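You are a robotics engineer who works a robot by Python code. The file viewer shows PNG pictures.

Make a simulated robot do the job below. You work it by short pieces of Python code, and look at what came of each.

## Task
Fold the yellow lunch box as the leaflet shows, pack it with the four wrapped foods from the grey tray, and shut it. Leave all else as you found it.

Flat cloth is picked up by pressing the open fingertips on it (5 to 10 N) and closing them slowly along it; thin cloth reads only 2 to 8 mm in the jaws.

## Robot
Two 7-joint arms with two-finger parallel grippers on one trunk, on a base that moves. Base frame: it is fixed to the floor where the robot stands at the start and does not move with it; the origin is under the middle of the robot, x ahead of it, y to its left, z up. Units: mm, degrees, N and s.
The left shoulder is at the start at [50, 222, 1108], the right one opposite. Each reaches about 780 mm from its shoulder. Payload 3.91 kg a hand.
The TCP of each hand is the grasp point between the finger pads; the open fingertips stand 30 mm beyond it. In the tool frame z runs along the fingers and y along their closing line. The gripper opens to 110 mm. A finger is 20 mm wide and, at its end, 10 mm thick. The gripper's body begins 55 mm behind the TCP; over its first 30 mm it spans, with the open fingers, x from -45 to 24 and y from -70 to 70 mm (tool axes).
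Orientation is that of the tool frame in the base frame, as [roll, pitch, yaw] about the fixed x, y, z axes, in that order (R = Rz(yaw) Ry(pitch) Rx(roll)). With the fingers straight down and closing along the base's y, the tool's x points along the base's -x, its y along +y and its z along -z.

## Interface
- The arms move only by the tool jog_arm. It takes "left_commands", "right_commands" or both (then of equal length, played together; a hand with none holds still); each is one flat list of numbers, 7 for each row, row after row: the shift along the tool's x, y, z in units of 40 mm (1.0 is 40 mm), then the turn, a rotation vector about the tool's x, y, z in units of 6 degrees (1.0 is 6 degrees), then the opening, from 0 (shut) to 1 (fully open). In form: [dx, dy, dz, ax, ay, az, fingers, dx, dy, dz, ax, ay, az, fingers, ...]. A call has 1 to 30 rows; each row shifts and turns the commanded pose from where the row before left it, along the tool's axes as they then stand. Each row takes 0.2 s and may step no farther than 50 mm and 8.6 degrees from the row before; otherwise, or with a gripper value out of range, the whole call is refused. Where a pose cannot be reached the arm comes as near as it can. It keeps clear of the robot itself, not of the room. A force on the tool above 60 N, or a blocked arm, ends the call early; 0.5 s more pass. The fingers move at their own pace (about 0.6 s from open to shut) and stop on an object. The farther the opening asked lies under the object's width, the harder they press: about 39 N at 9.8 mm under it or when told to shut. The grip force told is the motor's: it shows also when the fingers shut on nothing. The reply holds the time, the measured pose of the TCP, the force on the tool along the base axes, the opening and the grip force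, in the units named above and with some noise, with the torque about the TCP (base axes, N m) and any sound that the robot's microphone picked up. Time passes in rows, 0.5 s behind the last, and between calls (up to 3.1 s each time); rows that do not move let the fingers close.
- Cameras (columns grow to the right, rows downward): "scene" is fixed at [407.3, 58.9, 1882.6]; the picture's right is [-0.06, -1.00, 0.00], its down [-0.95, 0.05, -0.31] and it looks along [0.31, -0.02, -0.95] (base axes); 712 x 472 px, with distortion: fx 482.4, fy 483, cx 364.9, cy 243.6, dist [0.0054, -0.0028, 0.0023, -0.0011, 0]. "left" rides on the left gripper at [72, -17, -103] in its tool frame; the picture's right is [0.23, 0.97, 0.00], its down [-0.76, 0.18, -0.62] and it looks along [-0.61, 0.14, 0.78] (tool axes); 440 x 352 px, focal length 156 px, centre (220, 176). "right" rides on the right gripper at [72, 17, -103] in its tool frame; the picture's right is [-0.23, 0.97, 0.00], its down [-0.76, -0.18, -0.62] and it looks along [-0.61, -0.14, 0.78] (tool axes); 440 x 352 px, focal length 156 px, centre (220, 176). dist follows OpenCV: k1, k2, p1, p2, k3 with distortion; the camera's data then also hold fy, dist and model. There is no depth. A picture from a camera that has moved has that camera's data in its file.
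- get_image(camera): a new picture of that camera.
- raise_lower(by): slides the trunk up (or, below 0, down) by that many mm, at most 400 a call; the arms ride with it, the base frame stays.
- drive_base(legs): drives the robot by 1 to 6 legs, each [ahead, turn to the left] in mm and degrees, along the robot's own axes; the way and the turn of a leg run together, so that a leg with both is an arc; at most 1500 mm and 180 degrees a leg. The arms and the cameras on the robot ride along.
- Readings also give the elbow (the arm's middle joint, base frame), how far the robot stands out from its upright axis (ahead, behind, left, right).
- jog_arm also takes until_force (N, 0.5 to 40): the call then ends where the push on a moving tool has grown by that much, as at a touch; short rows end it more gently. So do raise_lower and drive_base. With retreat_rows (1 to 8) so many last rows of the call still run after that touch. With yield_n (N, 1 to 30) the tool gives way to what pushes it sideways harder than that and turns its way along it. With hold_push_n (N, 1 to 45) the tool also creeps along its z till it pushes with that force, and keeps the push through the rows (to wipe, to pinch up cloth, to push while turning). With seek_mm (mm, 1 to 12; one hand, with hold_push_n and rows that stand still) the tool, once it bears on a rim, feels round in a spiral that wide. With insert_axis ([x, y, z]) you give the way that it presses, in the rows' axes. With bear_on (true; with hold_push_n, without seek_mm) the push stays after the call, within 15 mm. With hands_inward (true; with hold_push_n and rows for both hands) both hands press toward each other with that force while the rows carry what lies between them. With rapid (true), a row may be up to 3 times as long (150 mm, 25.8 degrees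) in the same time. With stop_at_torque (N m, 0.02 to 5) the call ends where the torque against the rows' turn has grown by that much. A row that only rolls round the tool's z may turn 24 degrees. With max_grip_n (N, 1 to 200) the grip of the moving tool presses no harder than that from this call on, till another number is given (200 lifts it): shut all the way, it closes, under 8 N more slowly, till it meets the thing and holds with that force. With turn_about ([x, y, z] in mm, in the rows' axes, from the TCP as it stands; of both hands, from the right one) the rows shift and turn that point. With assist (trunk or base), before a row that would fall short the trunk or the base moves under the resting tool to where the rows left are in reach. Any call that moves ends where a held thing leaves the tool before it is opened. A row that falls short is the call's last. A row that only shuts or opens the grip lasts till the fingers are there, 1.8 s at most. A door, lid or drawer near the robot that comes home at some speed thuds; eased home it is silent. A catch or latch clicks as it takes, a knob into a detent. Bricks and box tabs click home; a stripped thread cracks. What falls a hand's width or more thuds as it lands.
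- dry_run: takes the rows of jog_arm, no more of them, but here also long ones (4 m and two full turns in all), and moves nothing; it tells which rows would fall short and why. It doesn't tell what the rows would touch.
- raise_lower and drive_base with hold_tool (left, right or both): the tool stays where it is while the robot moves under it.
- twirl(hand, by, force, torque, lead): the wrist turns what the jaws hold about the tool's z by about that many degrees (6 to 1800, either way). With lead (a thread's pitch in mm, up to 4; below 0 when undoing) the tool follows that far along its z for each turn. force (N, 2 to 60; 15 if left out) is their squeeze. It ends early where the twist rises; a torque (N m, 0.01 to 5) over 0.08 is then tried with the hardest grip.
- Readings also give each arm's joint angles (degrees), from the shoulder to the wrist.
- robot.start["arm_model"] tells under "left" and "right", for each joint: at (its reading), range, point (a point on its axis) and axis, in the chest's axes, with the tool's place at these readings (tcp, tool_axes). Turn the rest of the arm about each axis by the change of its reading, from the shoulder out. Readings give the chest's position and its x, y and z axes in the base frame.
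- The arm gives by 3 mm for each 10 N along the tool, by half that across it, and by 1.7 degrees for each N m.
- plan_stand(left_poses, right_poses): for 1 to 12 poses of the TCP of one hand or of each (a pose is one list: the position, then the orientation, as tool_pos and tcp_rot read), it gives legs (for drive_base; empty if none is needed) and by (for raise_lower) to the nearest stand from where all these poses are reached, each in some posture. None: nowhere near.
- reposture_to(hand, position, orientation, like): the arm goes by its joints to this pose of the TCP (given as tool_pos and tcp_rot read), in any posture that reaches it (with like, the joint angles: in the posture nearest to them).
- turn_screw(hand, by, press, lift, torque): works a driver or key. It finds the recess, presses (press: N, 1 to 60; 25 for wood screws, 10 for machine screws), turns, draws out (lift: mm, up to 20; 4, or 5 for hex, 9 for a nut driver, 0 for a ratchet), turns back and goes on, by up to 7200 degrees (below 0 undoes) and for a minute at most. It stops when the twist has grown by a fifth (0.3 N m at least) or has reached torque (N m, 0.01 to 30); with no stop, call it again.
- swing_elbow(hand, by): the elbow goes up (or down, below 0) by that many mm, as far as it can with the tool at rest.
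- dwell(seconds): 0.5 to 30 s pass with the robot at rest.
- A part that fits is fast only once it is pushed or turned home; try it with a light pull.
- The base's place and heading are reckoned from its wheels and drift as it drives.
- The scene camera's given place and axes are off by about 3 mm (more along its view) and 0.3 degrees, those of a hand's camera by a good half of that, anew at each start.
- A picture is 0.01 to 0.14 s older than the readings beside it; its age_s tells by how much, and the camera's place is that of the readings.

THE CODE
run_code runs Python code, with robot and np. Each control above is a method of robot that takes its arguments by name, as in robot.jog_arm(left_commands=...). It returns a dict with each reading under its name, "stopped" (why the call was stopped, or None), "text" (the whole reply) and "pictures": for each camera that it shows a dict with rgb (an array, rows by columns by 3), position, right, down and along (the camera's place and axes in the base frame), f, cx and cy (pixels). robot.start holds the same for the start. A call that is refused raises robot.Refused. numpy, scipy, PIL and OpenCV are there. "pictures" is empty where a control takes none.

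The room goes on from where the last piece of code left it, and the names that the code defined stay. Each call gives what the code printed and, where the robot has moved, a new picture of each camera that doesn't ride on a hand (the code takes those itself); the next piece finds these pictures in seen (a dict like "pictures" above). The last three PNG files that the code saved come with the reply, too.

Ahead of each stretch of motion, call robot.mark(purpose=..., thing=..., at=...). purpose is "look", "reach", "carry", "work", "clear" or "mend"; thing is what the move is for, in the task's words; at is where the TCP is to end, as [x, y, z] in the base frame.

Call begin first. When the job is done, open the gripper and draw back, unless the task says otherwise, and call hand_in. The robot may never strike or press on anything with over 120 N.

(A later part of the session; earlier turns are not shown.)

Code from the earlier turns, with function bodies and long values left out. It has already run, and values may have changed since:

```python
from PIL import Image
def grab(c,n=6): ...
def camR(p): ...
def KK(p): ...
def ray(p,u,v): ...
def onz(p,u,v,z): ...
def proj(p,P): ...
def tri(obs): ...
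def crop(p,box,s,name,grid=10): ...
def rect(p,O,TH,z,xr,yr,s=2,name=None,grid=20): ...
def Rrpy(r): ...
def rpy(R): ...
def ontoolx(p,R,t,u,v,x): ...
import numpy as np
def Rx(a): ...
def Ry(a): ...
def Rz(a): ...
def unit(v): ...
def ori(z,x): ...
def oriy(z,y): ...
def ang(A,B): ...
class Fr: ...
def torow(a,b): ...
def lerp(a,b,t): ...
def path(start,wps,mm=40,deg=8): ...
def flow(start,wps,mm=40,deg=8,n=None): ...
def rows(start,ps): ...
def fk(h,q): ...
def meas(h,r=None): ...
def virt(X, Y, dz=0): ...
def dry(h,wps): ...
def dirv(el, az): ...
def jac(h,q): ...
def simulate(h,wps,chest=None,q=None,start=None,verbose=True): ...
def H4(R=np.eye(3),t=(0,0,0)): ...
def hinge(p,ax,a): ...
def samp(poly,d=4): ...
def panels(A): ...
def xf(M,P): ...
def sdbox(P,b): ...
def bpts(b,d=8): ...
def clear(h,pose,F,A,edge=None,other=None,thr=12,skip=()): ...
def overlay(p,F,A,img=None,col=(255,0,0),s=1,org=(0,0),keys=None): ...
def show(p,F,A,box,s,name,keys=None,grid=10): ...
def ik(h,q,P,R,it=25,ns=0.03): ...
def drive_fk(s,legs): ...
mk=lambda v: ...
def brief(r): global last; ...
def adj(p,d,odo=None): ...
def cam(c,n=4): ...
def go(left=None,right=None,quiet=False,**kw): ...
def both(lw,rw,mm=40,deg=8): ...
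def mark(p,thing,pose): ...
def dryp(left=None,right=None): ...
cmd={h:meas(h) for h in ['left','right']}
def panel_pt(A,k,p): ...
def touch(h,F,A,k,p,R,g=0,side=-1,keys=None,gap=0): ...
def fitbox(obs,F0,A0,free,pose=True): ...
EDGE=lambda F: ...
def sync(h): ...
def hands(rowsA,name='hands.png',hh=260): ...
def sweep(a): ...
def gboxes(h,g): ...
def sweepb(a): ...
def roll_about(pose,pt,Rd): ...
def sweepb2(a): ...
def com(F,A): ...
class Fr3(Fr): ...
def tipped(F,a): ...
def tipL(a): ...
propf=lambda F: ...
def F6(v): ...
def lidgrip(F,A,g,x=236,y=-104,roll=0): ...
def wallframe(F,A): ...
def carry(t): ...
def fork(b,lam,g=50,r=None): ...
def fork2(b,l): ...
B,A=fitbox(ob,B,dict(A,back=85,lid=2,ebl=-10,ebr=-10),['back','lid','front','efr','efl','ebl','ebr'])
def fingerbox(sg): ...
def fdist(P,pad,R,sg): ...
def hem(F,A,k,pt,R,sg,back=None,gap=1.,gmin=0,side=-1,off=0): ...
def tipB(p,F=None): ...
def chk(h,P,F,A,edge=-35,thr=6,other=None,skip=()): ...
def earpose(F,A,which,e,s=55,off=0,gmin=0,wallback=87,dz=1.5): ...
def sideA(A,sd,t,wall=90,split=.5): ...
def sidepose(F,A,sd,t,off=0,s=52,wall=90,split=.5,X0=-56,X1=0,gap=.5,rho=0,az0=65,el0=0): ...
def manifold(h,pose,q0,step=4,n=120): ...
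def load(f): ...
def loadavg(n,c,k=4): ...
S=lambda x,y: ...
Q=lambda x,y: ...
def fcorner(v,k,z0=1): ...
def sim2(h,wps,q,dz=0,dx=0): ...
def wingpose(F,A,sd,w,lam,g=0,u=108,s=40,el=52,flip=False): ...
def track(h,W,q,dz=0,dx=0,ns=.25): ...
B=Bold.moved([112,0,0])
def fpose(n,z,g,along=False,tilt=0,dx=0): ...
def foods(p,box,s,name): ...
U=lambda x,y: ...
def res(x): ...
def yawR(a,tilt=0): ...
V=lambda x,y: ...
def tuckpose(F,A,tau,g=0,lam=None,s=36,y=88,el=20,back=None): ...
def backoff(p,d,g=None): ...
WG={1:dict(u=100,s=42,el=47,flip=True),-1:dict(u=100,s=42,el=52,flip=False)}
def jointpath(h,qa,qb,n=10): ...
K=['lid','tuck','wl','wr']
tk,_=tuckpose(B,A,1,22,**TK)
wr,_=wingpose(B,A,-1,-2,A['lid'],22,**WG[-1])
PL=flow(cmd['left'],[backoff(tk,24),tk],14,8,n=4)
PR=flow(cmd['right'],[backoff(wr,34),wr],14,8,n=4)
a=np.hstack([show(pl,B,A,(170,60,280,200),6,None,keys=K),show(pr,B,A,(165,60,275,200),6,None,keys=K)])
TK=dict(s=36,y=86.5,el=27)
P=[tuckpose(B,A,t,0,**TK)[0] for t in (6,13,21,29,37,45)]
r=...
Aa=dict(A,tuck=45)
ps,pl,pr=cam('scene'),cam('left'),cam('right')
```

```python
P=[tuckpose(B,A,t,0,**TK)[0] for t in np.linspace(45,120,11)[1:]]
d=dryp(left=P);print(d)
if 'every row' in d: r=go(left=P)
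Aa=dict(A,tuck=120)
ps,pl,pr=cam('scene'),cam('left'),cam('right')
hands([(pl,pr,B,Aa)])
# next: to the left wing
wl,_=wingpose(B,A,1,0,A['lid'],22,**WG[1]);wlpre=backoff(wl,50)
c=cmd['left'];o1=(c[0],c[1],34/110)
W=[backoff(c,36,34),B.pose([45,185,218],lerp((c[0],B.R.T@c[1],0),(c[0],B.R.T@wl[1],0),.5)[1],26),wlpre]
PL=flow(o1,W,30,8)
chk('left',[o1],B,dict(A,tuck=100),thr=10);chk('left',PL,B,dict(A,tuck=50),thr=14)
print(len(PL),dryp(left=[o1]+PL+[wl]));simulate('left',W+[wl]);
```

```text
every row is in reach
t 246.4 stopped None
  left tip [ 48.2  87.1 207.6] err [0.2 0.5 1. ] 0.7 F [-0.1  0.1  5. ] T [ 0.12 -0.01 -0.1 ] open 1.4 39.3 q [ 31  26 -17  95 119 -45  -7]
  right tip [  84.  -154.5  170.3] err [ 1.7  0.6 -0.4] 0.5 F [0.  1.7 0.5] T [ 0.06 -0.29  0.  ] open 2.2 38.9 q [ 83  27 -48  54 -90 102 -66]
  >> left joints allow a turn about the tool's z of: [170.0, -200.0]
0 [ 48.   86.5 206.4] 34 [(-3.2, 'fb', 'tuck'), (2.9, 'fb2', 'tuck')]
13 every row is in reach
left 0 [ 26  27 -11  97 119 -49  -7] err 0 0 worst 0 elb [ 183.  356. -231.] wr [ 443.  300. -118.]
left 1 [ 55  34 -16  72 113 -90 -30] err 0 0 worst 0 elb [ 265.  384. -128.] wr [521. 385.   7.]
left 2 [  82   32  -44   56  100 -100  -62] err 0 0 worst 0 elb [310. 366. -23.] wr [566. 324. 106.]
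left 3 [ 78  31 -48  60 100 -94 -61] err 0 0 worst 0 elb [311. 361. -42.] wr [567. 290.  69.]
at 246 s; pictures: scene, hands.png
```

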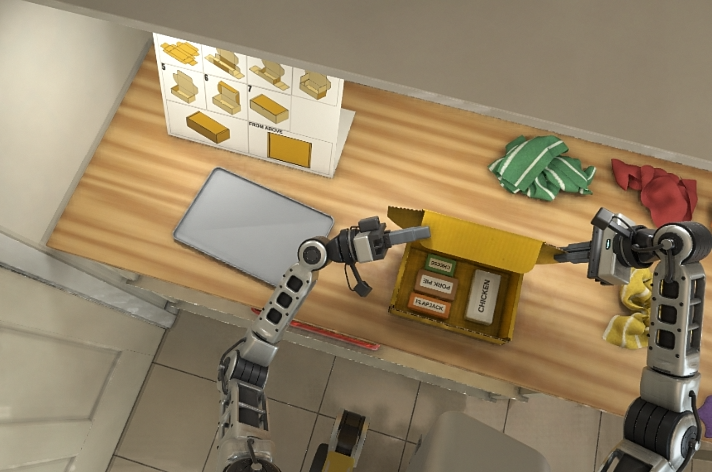

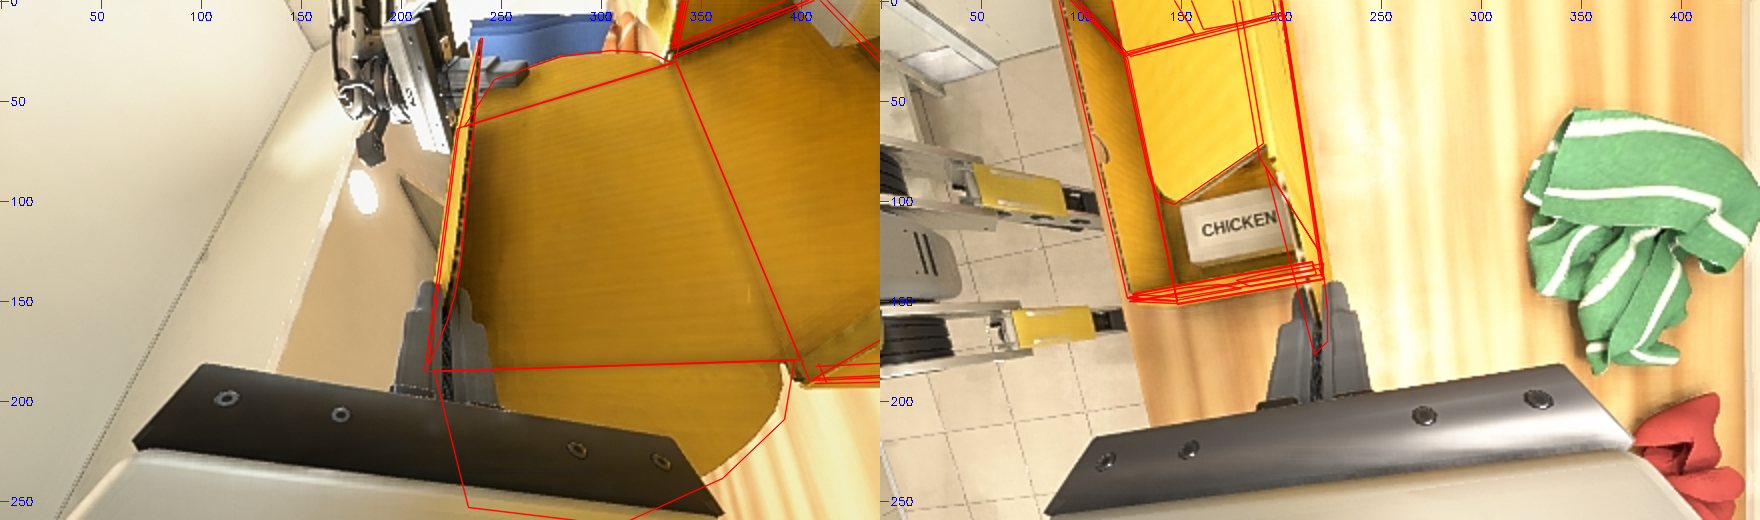

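```python
mark('reach','left wing of the lid',wl)
r=go(left=[o1,o1]+PL)
Aa=dict(A,tuck=50)
ps,pl,pr=cam('scene'),cam('left'),cam('right')
show(ps,B,Aa,(340,150,640,370),4,'s.png',grid=20,keys=['base','front','lid','tuck','wl','wr'])
hands([(pl,pr,B,Aa)])
```

```text
t 250.5 stopped None
  left tip [ 79.5 188.8 204.5] err [ 0.4  1.7 -2.8] 0.3 F [ 1.1  0.5 -0.2] T [-0.02 -0.02 -0.01] open 22.8 0.1 q [  79   29  -37   56   94 -104  -62]
  right tip [  83.9 -154.8  170.3] err [ 1.7  0.3 -0.4] 0.4 F [-0.2  0.   0.4] T [ 0.03 -0.05 -0.01] open 2.2 38.5 q [ 83  27 -48  53 -90 103 -66]
  >> left joints allow a turn about the tool's z of: [110.0, -230.0]
at 251 s; pictures: scene, s.png, hands.png
```

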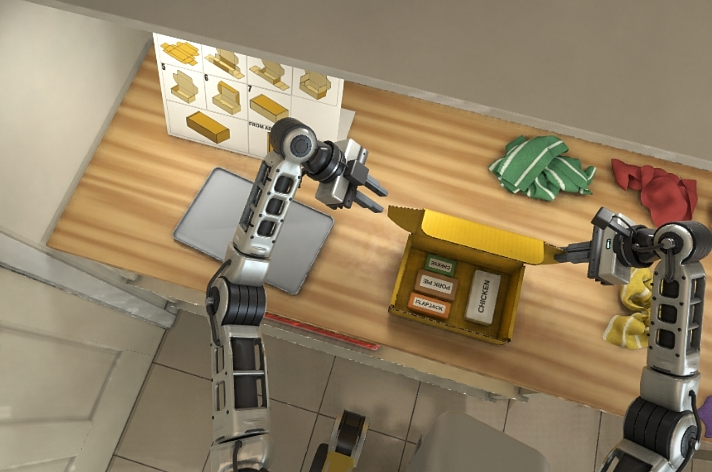

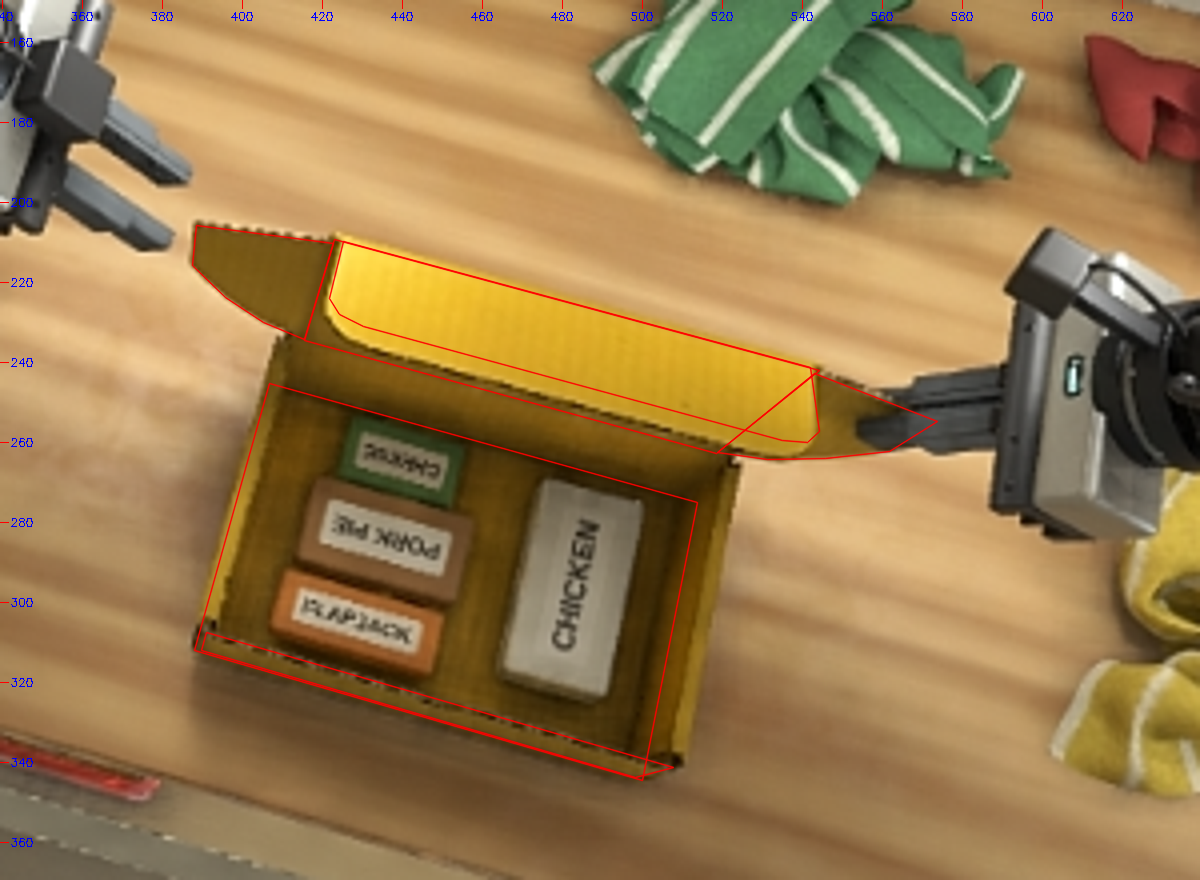

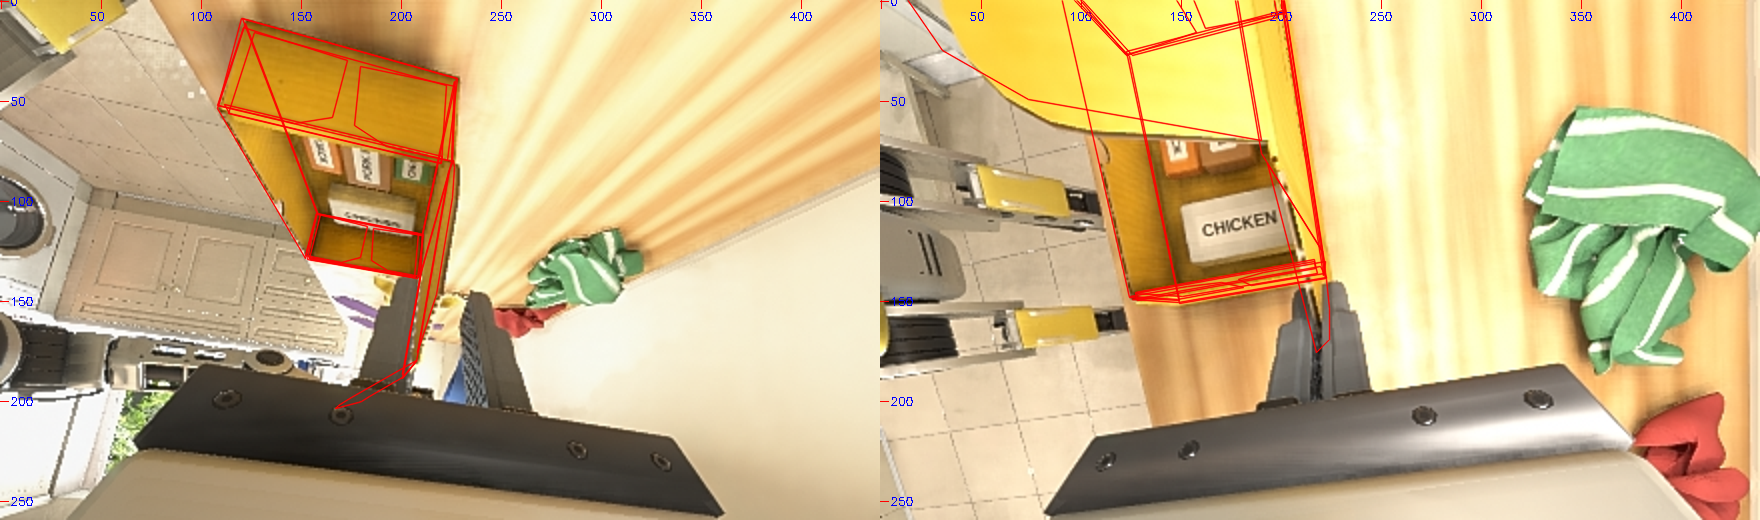

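```python
Aa=dict(A,tuck=63,wl=-1.5)
a=np.hstack([show(pl,B,Aa,(170,60,270,200),6,None,keys=K),show(pr,B,Aa,(20,0,240,140),6,None,keys=K)]);Image.fromarray(a).save('a.png')
A.update(tuck=63,wl=-1.5)
for sd,h,G in((-1,'right',WG[-1]),(1,'left',dict(u=100,s=42,el=47,flip=True)),(1,'left',dict(u=100,s=41,el=42,flip=True)),(1,'left',dict(u=104,s=40,el=40,flip=True))):
    o=[]
    for w,lam,g in((70,6.8,2.5),(91,6.8,2.5),(90,48,2.5),(90,48,12),(90,56,12)):
        p,Ab=wingpose(B,dict(A,wl=w,wr=w),sd,w,lam,g,**G)
        o.append([x for x in clear(h,p,B,Ab,edge=-147,thr=14) if x[2]!='w'+h[0]][:2])
    print(h,G,o)
```

```text
right {'u': 100, 's': 44, 'el': 58, 'flip': False} [[], [(6.8, 'body', 'tuck')], [(8.0, 'body', 'tuck')], [(8.0, 'body', 'tuck')], [(8.0, 'body', 'tuck')]]
left {'u': 100, 's': 42, 'el': 47, 'flip': True} [[], [(9.2, 'lump', 'tuck')], [(9.5, 'lump', 'tuck')], [(9.5, 'lump', 'tuck')], [(-7.5, 'cam', 'table'), (9.5, 'lump', 'tuck')]]
left {'u': 100, 's': 41, 'el': 42, 'flip': True} [[], [(13.8, 'lump', 'tuck')], [(13.6, 'cam', 'table')], [(13.6, 'cam', 'table')], [(-16.7, 'cam', 'table'), (6.1, 'fa2', 'front')]]
left {'u': 104, 's': 40, 'el': 40, 'flip': True} [[], [], [(12.7, 'cam', 'table')], [(12.7, 'cam', 'table')], [(-17.1, 'cam', 'table'), (7.5, 'fa2', 'front')]]
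at 251 s; pictures: a.png
```

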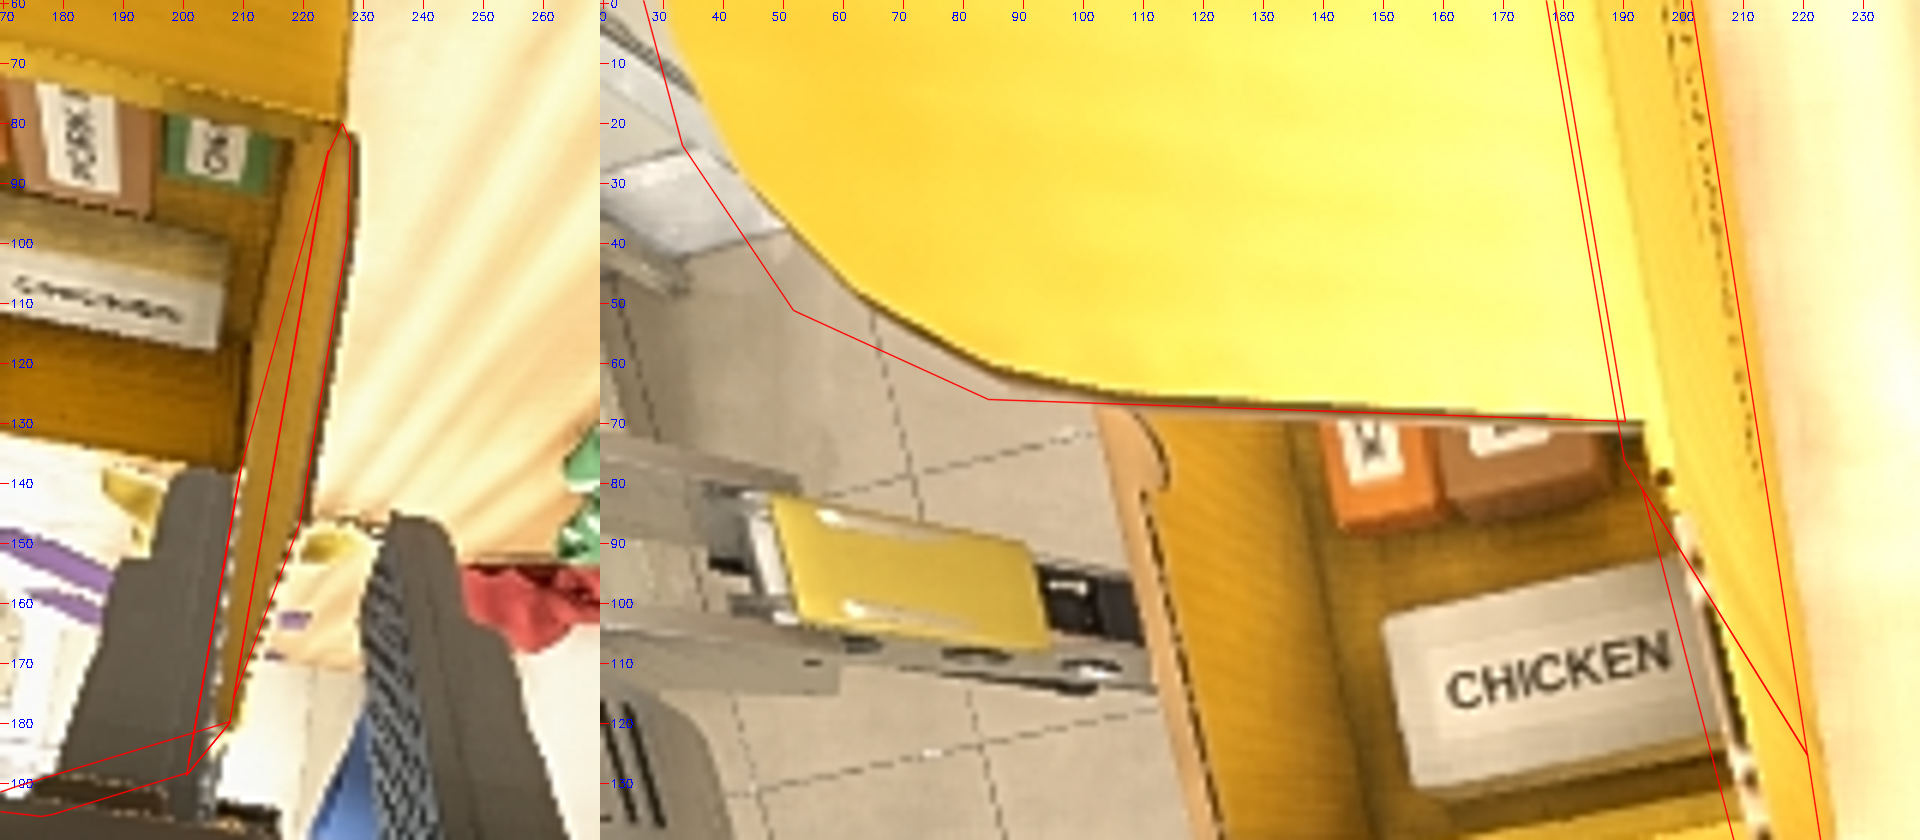

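```python
A['lid']=6.3;sync('left')
wl,_=wingpose(B,A,1,-1.5,A['lid'],20,**WG[1])
P=flow(cmd['left'],[backoff(wl,30),wl],14,8,n=4)+[(wl[0],wl[1],0)]
r=go(left=P)
sync('left');sync('right')
def H(F): M=np.eye(4);M[:3,:3]=F.R;M[:3,3]=F.o;return M
def rel(pose,F,A,k):
    M=np.linalg.inv(H(F)@panels(A)[k]);return (xf(M,[pose[0]])[0],M[:3,:3]@pose[1],pose[2])
def att(rp,F,A,k):
    M=H(F)@panels(A)[k];return (xf(M,[rp[0]])[0],M[:3,:3]@rp[1],rp[2])
GL,GR=rel(cmd['left'],B,A,'wl'),rel(cmd['right'],B,A,'wr')
for g in (GL,GR): print((g[0]+30*g[1][:,2]).round(1),g[1].round(2).tolist())
def wings(w,lam=None,back=None):
    Ab=dict(A,wl=w,wr=w)
    if lam is not None: Ab['lid']=lam
    if back is not None: Ab['back']=back
    return att(GL,B,Ab,'wl'),att(GR,B,Ab,'wr'),Ab
seq=[wings(w) for w in np.linspace(-1.7,93,14)[1:]]+[wings(93,th,b) for th,b in ((6,88),(12,90),(19,90),(26,90),(32,90),(38,90),(43,90))]
print(dryp(left=[s[0] for s in seq],right=[s[1] for s in seq]))
simulate('left',[s[0] for s in seq[3::4]]);simulate('right',[s[1] for s in seq[3::4]]);
s=seq[-1];print(clear('left',s[0],B,s[2],edge=-147,thr=25,other=s[1],skip=['wl']));print(clear('right',s[1],B,s[2],edge=-147,thr=25,skip=['wr']))
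```

```text
t 252.2 stopped None
  left tip [ 82.1 151.9 171.4] err [-0.5 -1.1  0.7] 0.5 F [-0.2  0.7 -1.1] T [ 0.03 -0.08  0.  ] open 2.2 39.0 q [  76   26  -38   57   92 -100  -63]
  right tip [  84.  -154.8  170.2] err [ 1.8  0.4 -0.4] 0.4 F [ 0.9 -0.1  0.2] T [-0.02  0.   -0.03] open 2.2 39.1 q [ 83  27 -48  53 -89 103 -66]
  >> left joints allow a turn about the tool's z of: [100.0, -230.0]
[251.7 151.9  -0.6] [[-0.68, 0.01, -0.73], [0.73, -0.01, -0.68], [-0.01, -1.0, -0.0]]
[ 250.4 -154.9   -1.9] [[0.52, 0.01, -0.85], [0.85, -0.0, 0.52], [0.0, -1.0, -0.01]]
every row is in reach
left 0 [ 66  39 -40  91  85 -82 -22] err 0 0 worst 0 elb [274. 401. -82.] wr [481. 266.  67.]
left 1 [ 67  42 -48 110  62 -80  23] err 0 0 worst 0 elb [270. 408. -77.] wr [411. 201.  65.]
left 2 [ 76  31 -61 113  44 -97  62] err 0 0 worst 0 elb [308. 362. -54.] wr [382. 109.  64.]
left 3 [  74   33  -75  128   19 -101   82] err 0 0 worst 0 elb [302. 366. -67.] wr [309.  84.  -6.]
left 4 [  60   34  -92  131  -27 -100   90] err 0 0 worst 0 elb [ 274.  372. -129.] wr [ 257.   83. -130.]
right 0 [ 79  41 -54  83 -91  87 -25] err 0 0 worst 0 elb [ 283. -405.  -34.] wr [ 502. -266.   93.]
right 1 [  83   45  -63  101 -104   82   19] err 0 0 worst 0 elb [ 273. -419.  -20.] wr [ 442. -213.   91.]
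right 2 [  91   38  -74  106 -114   90   60] err 0 0 worst 0 elb [ 298. -388.   10.] wr [ 416. -137.   90.]
right 3 [  93   41  -87  126 -136   89   86] err 0 0 worst 0 elb [ 287. -403.   12.] wr [ 334. -118.   28.]
right 4 [ 120   18 -142  136 -164   91  144] err 0 0 worst 0 elb [ 307. -303.  129.] wr [ 266. -119.  -90.]
[(8.3, 'lump', 'tuck'), (18.3, 'body', 'tuck')]
[(3.7, 'body', 'tuck'), (19.1, 'fb2', 'tuck'), (22.4, 'fa2', 'tuck')]
at 252 s; pictures: scene
```

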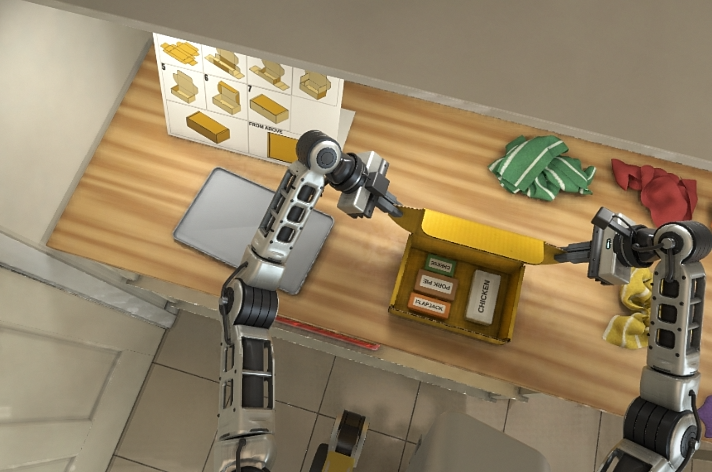

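```python
mark('work','wings of the lid',seq[12][0])
r=go(left=[s[0] for s in seq[:7]],right=[s[1] for s in seq[:7]])
Aa=seq[6][2];print(Aa['wl'])
ps,pl,pr=cam('scene'),cam('left'),cam('right')
show(ps,B,Aa,(340,150,640,370),4,'s.png',grid=20,keys=['base','front','lid','tuck','wl','wr'])
hands([(pl,pr,B,Aa)])
```

```text
t 254.3 stopped None
  left tip [ 50.3 136.4 170.4] err [ 0.1 -0.7 -0.1] 0.6 F [ 0.5 -0.4  1.2] T [-0.11 -0.07 -0.07] open 2.2 39.4 q [ 63  40 -41 106  66 -81  10]
  right tip [  48.2 -141.2  171.1] err [-0.6 -1.1  1.9] 0.4 F [-0.2 -0.4  0.5] T [-0.14  0.12  0.12] open 2.2 39.2 q [  74   41  -48   98 -105   89    6]
  >> left joints allow a turn about the tool's z of: [190.0, -190.0]
  >> right joints allow a turn about the tool's z of: [180.0, -180.0]
49.29230769230769
at 254 s; pictures: scene, s.png, hands.png
```

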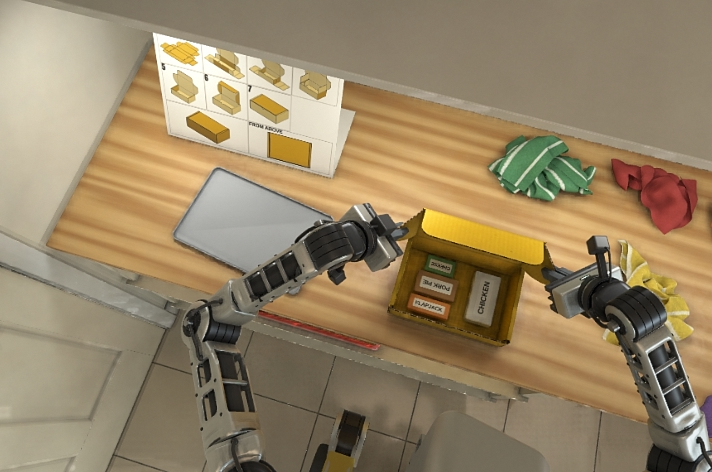

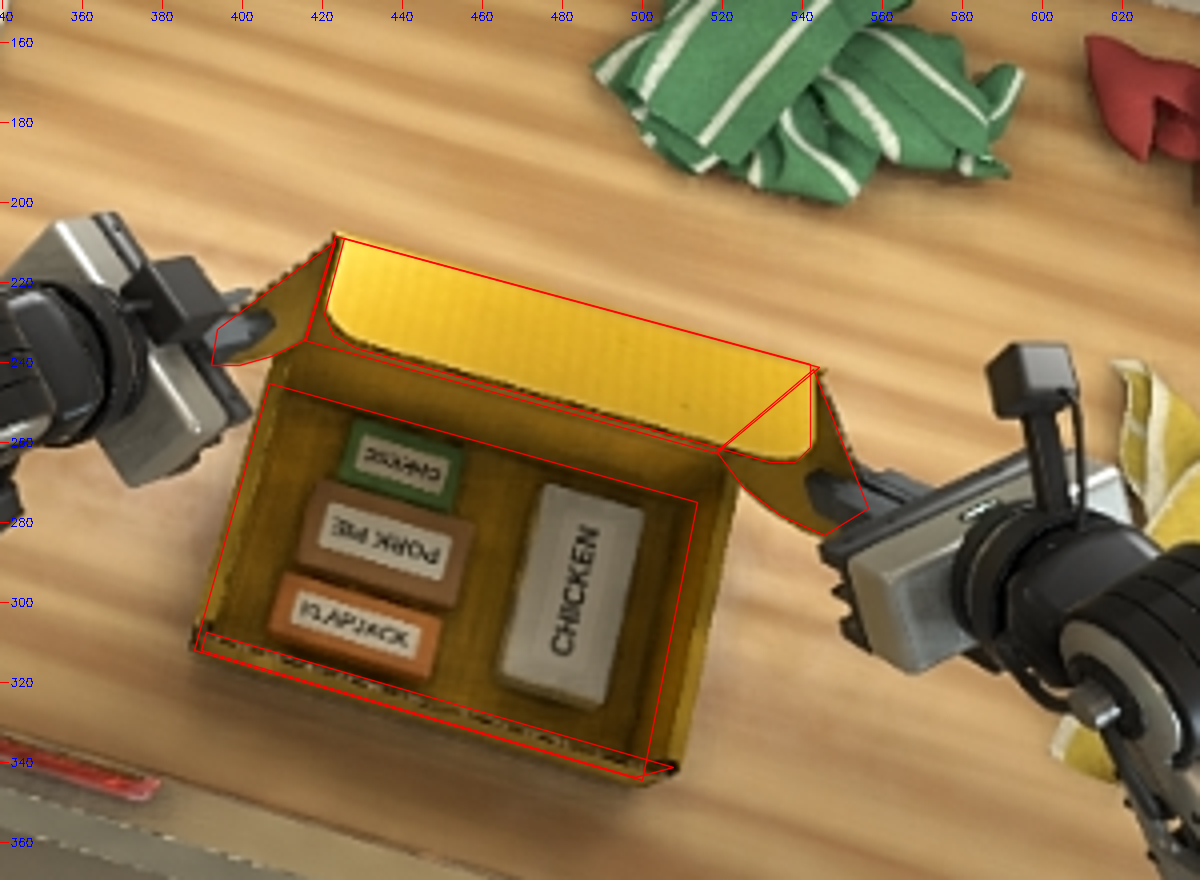

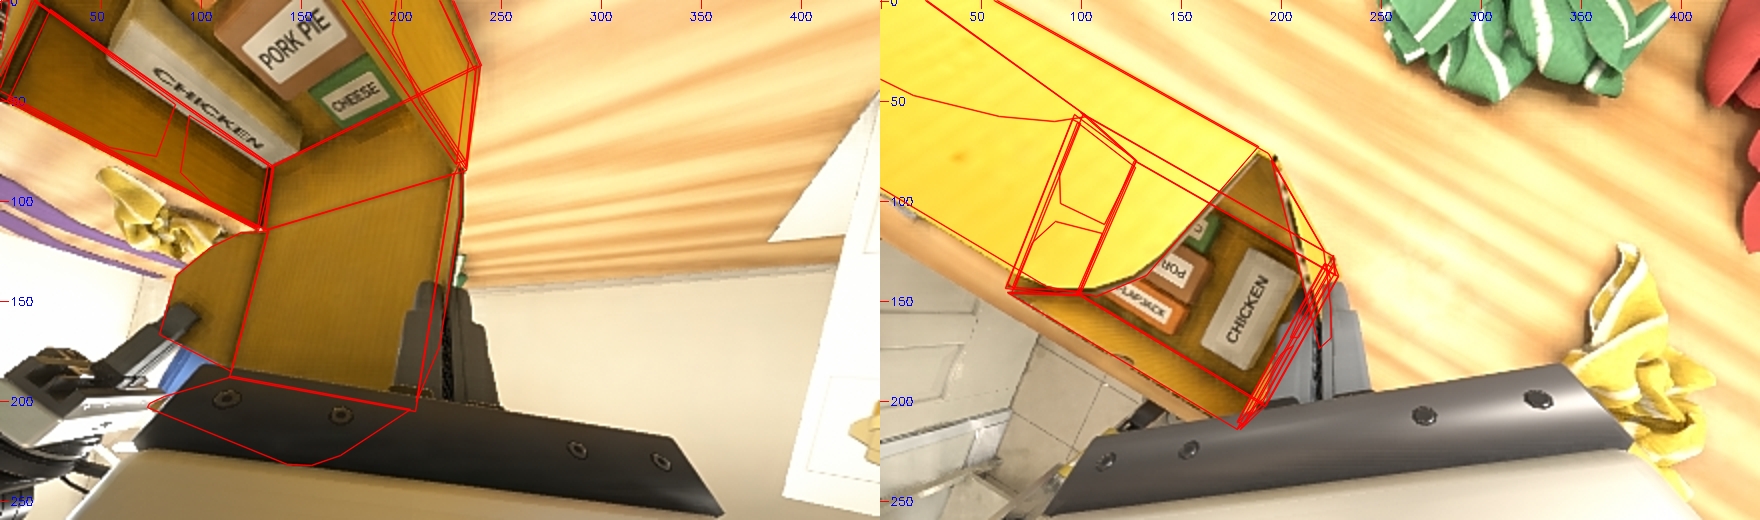

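```python
r=go(left=[s[0] for s in seq[7:16]],right=[s[1] for s in seq[7:16]])
Aa=seq[15][2];print(Aa['wl'],Aa['lid'],Aa['back'])
ps,pl,pr=cam('scene'),cam('left'),cam('right')
show(ps,B,Aa,(340,150,640,370),4,'s.png',grid=20,keys=['base','front','lid','tuck','wl','wr'])
hands([(pl,pr,B,Aa)])
a=np.hstack([crop(pl,(150,0,290,180),5,None,10),crop(pr,(150,20,290,200),5,None,10)]);Image.fromarray(a).save('a.png')
```

```text
t 256.6 stopped None
  left tip [  8.8 108.  153.5] err [ 1.2 -0.5  0.7] 0.8 F [0.7 1.2 2.7] T [-0.08 -0.03  0.03] open 2.2 38.3 q [  62   28  -63  127   12 -104   71]
  right tip [   5.7 -111.8  152.7] err [ 0.4 -2.   1.9] 0.7 F [ 0.4 -2.8  0.4] T [-0.09  0.06 -0.18] open 2.2 39.2 q [  76   38  -68  126 -143   99   76]
  >> left joints allow a turn about the tool's z of: [310.0, -150.0]
  >> right joints allow a turn about the tool's z of: [120.0, -290.0]
93 19 90
at 257 s; pictures: scene, s.png, hands.png, a.png
```

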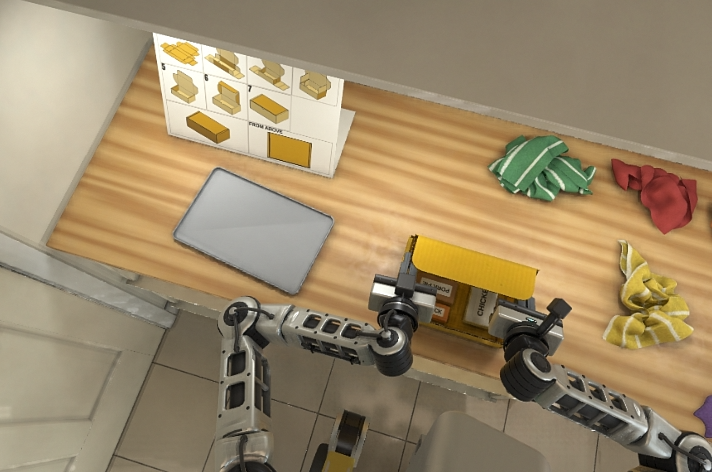

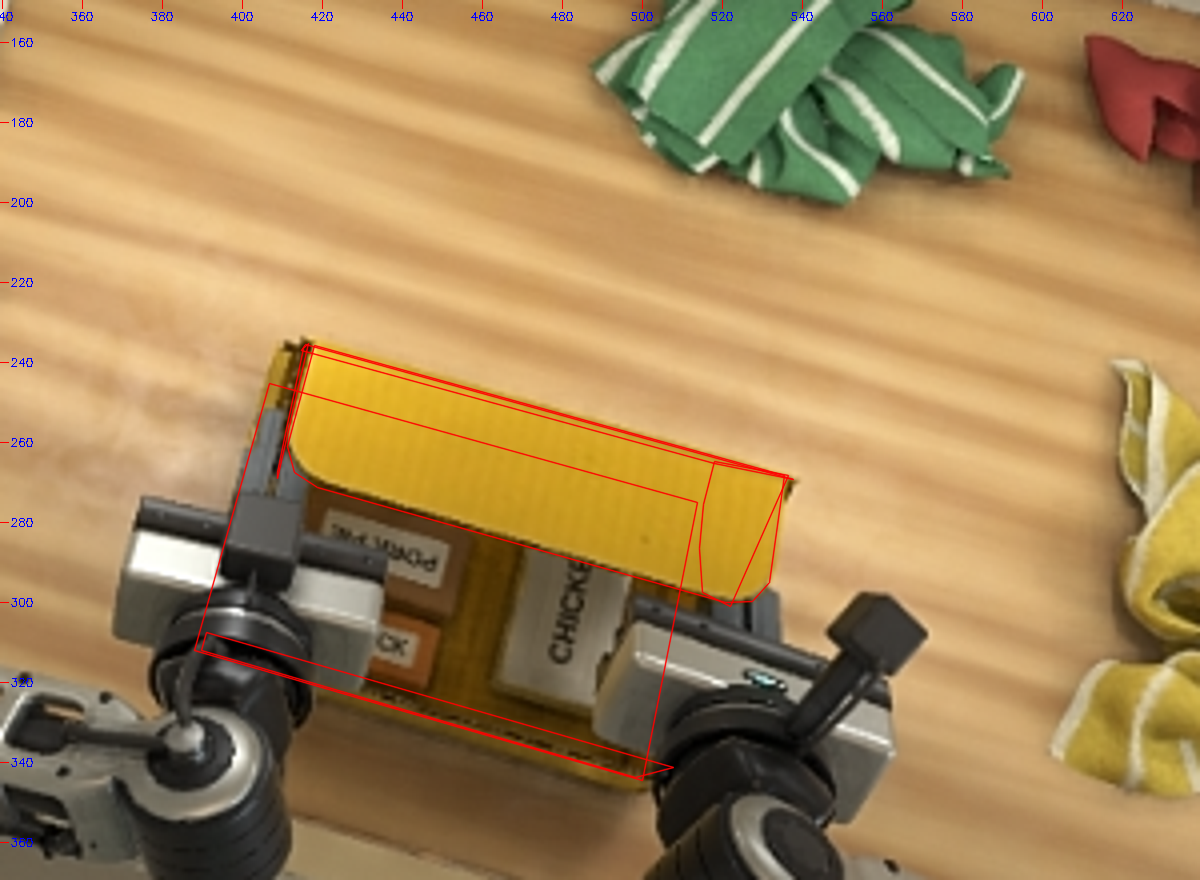

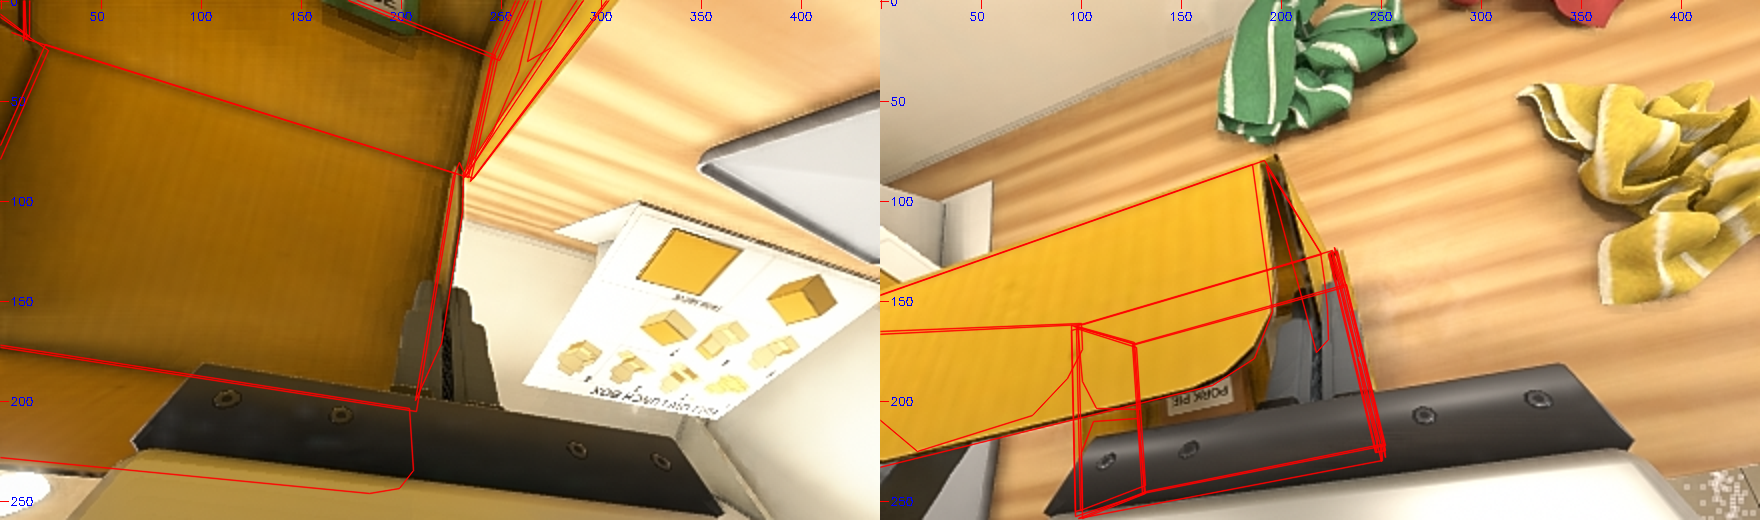

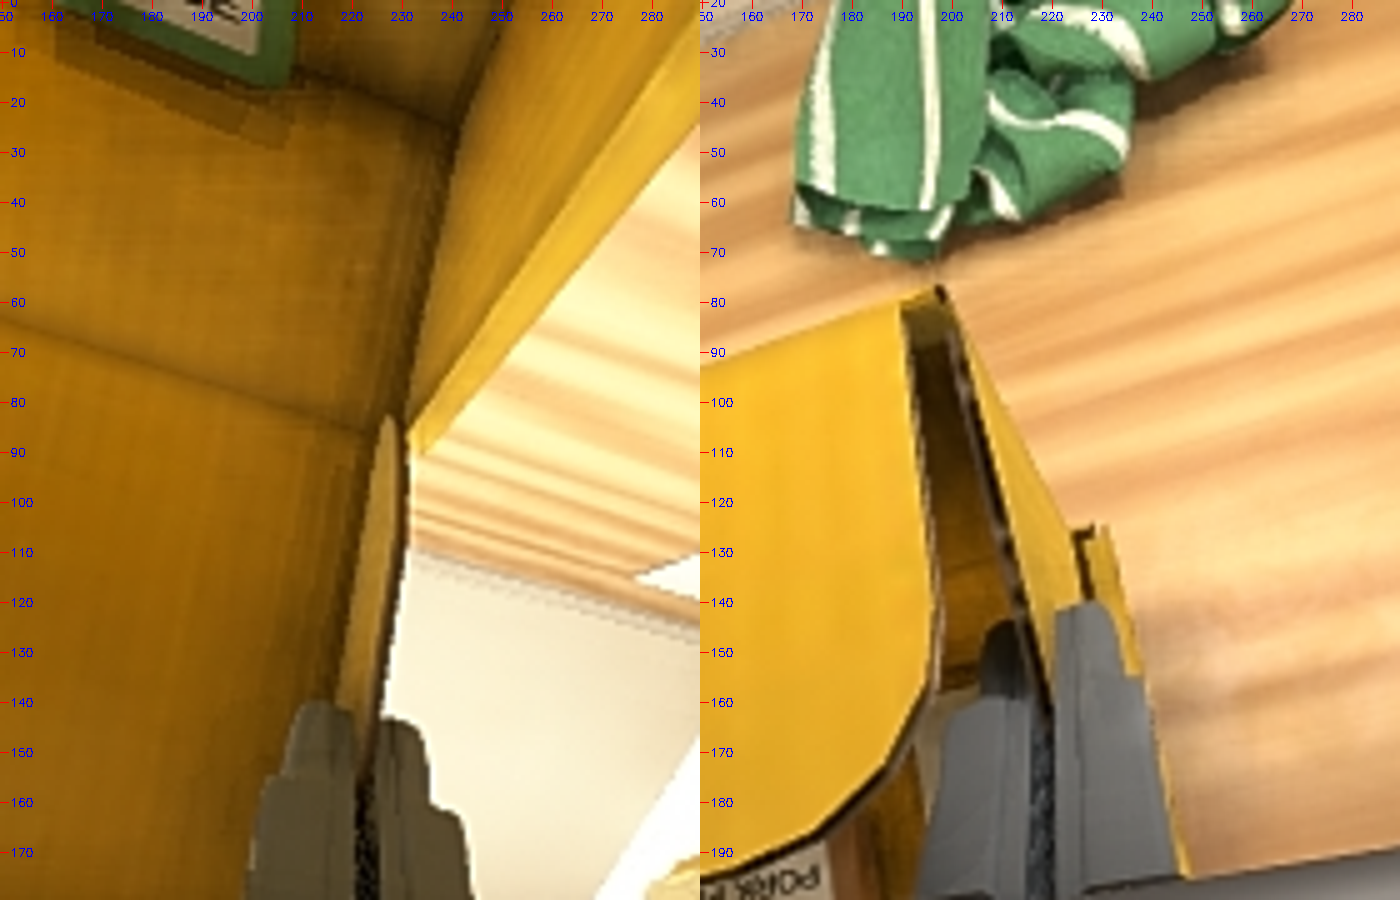

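```python
mark('work','lid of the lunch box, wings into the side walls',seq[-1][0])
d=dryp(left=[s[0] for s in seq[16:]],right=[s[1] for s in seq[16:]]);print(d)
if 'every row' in d: r=go(left=[s[0] for s in seq[16:]],right=[s[1] for s in seq[16:]])
Aa=seq[-1][2]
ps,pl,pr=cam('scene'),cam('left'),cam('right')
show(ps,B,Aa,(340,180,640,400),4,'s.png',grid=20,keys=['base','front','lid','tuck','wl','wr'])
hands([(pl,pr,B,Aa)])
a=np.hstack([crop(pl,(150,0,290,180),5,None,10),crop(pr,(150,20,290,200),5,None,10)]);Image.fromarray(a).save('a.png')
```

```text
every row is in reach
t 258.1 stopped None
  left tip [-20.3 110.4 117.4] err [-0.7  1.7  0.8] 1.1 F [0.3 4.6 1.4] T [-0.16 -0.02  0.07] open 2.2 38.6 q [ 53  33 -85 131 -30 -97  85]
  right tip [ -21.8 -109.4  116.2] err [-0.9  0.3  2.3] 0.6 F [ 1.4 -2.1  2.4] T [-0.11 -0.08 -0.07] open 2.2 38.8 q [ 120   18 -142  136 -163   91  144]
  >> left joints allow a turn about the tool's z of: [330.0, -130.0]
  >> right joints allow a turn about the tool's z of: [30.0, -320.0]
at 258 s; pictures: scene, s.png, hands.png, a.png
```

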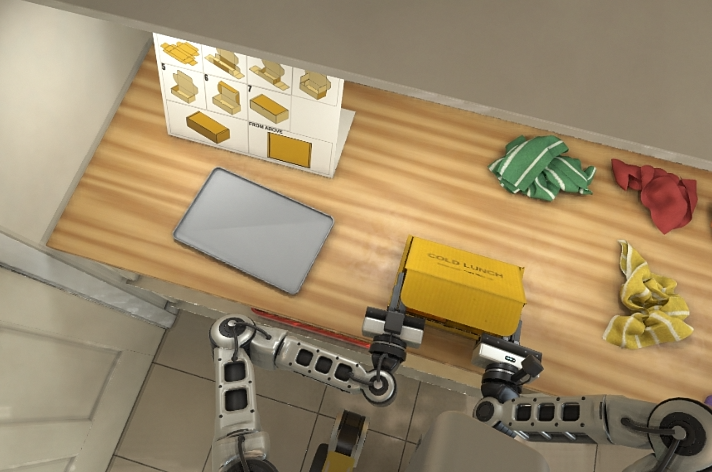

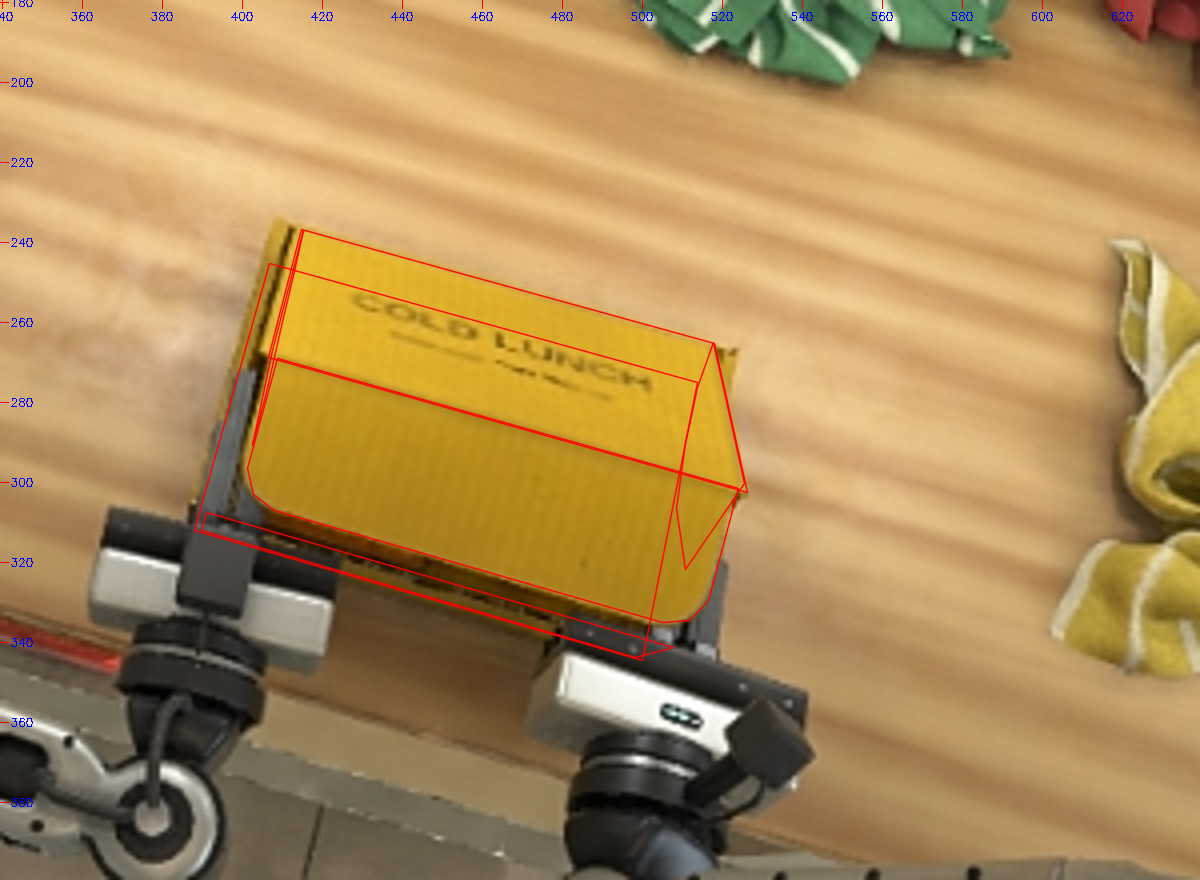

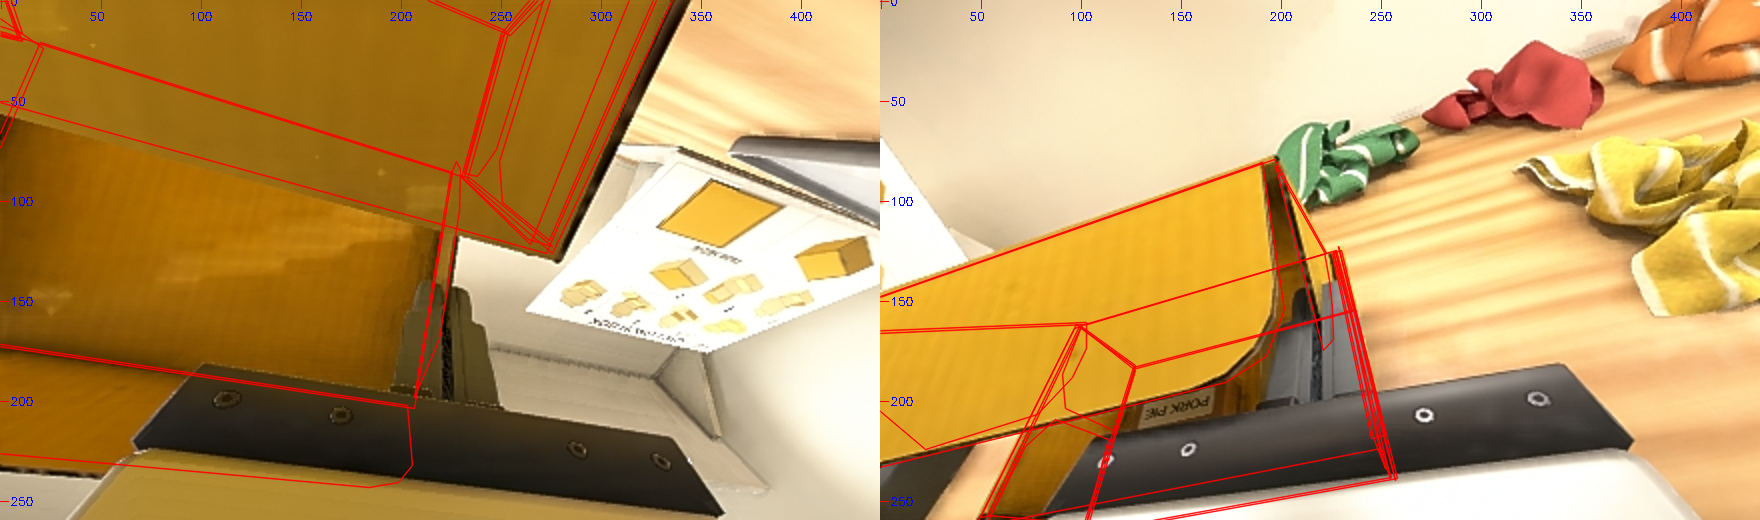

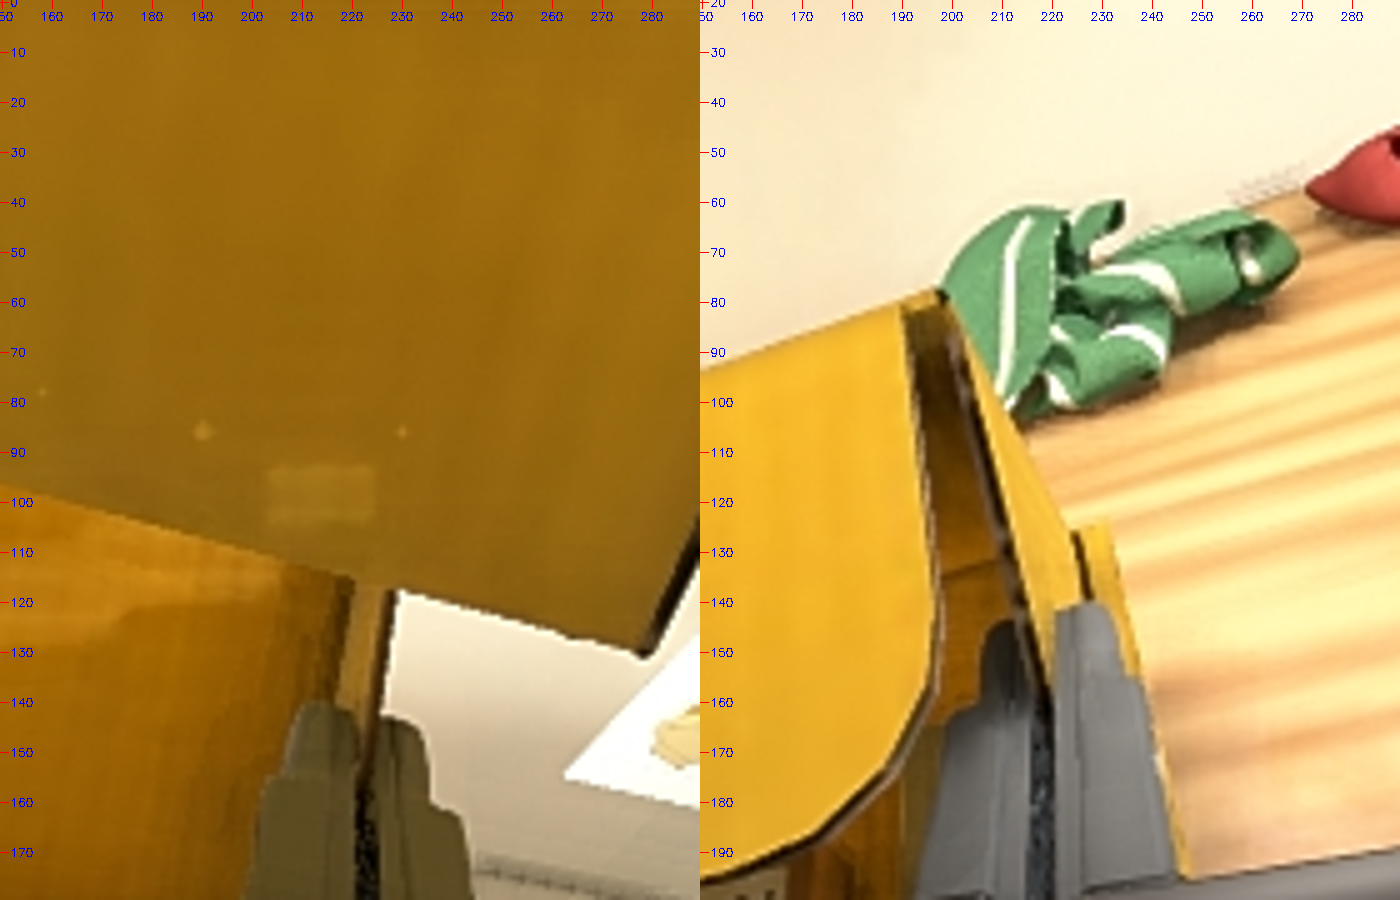

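```python
crop(ps,(380,225,540,350),9,'a.png',10)
a=np.hstack([crop(pl,(0,0,350,140),5,None,20)]);Image.fromarray(a).save('b.png')
```

```text
at 258 s; pictures: a.png, b.png
```

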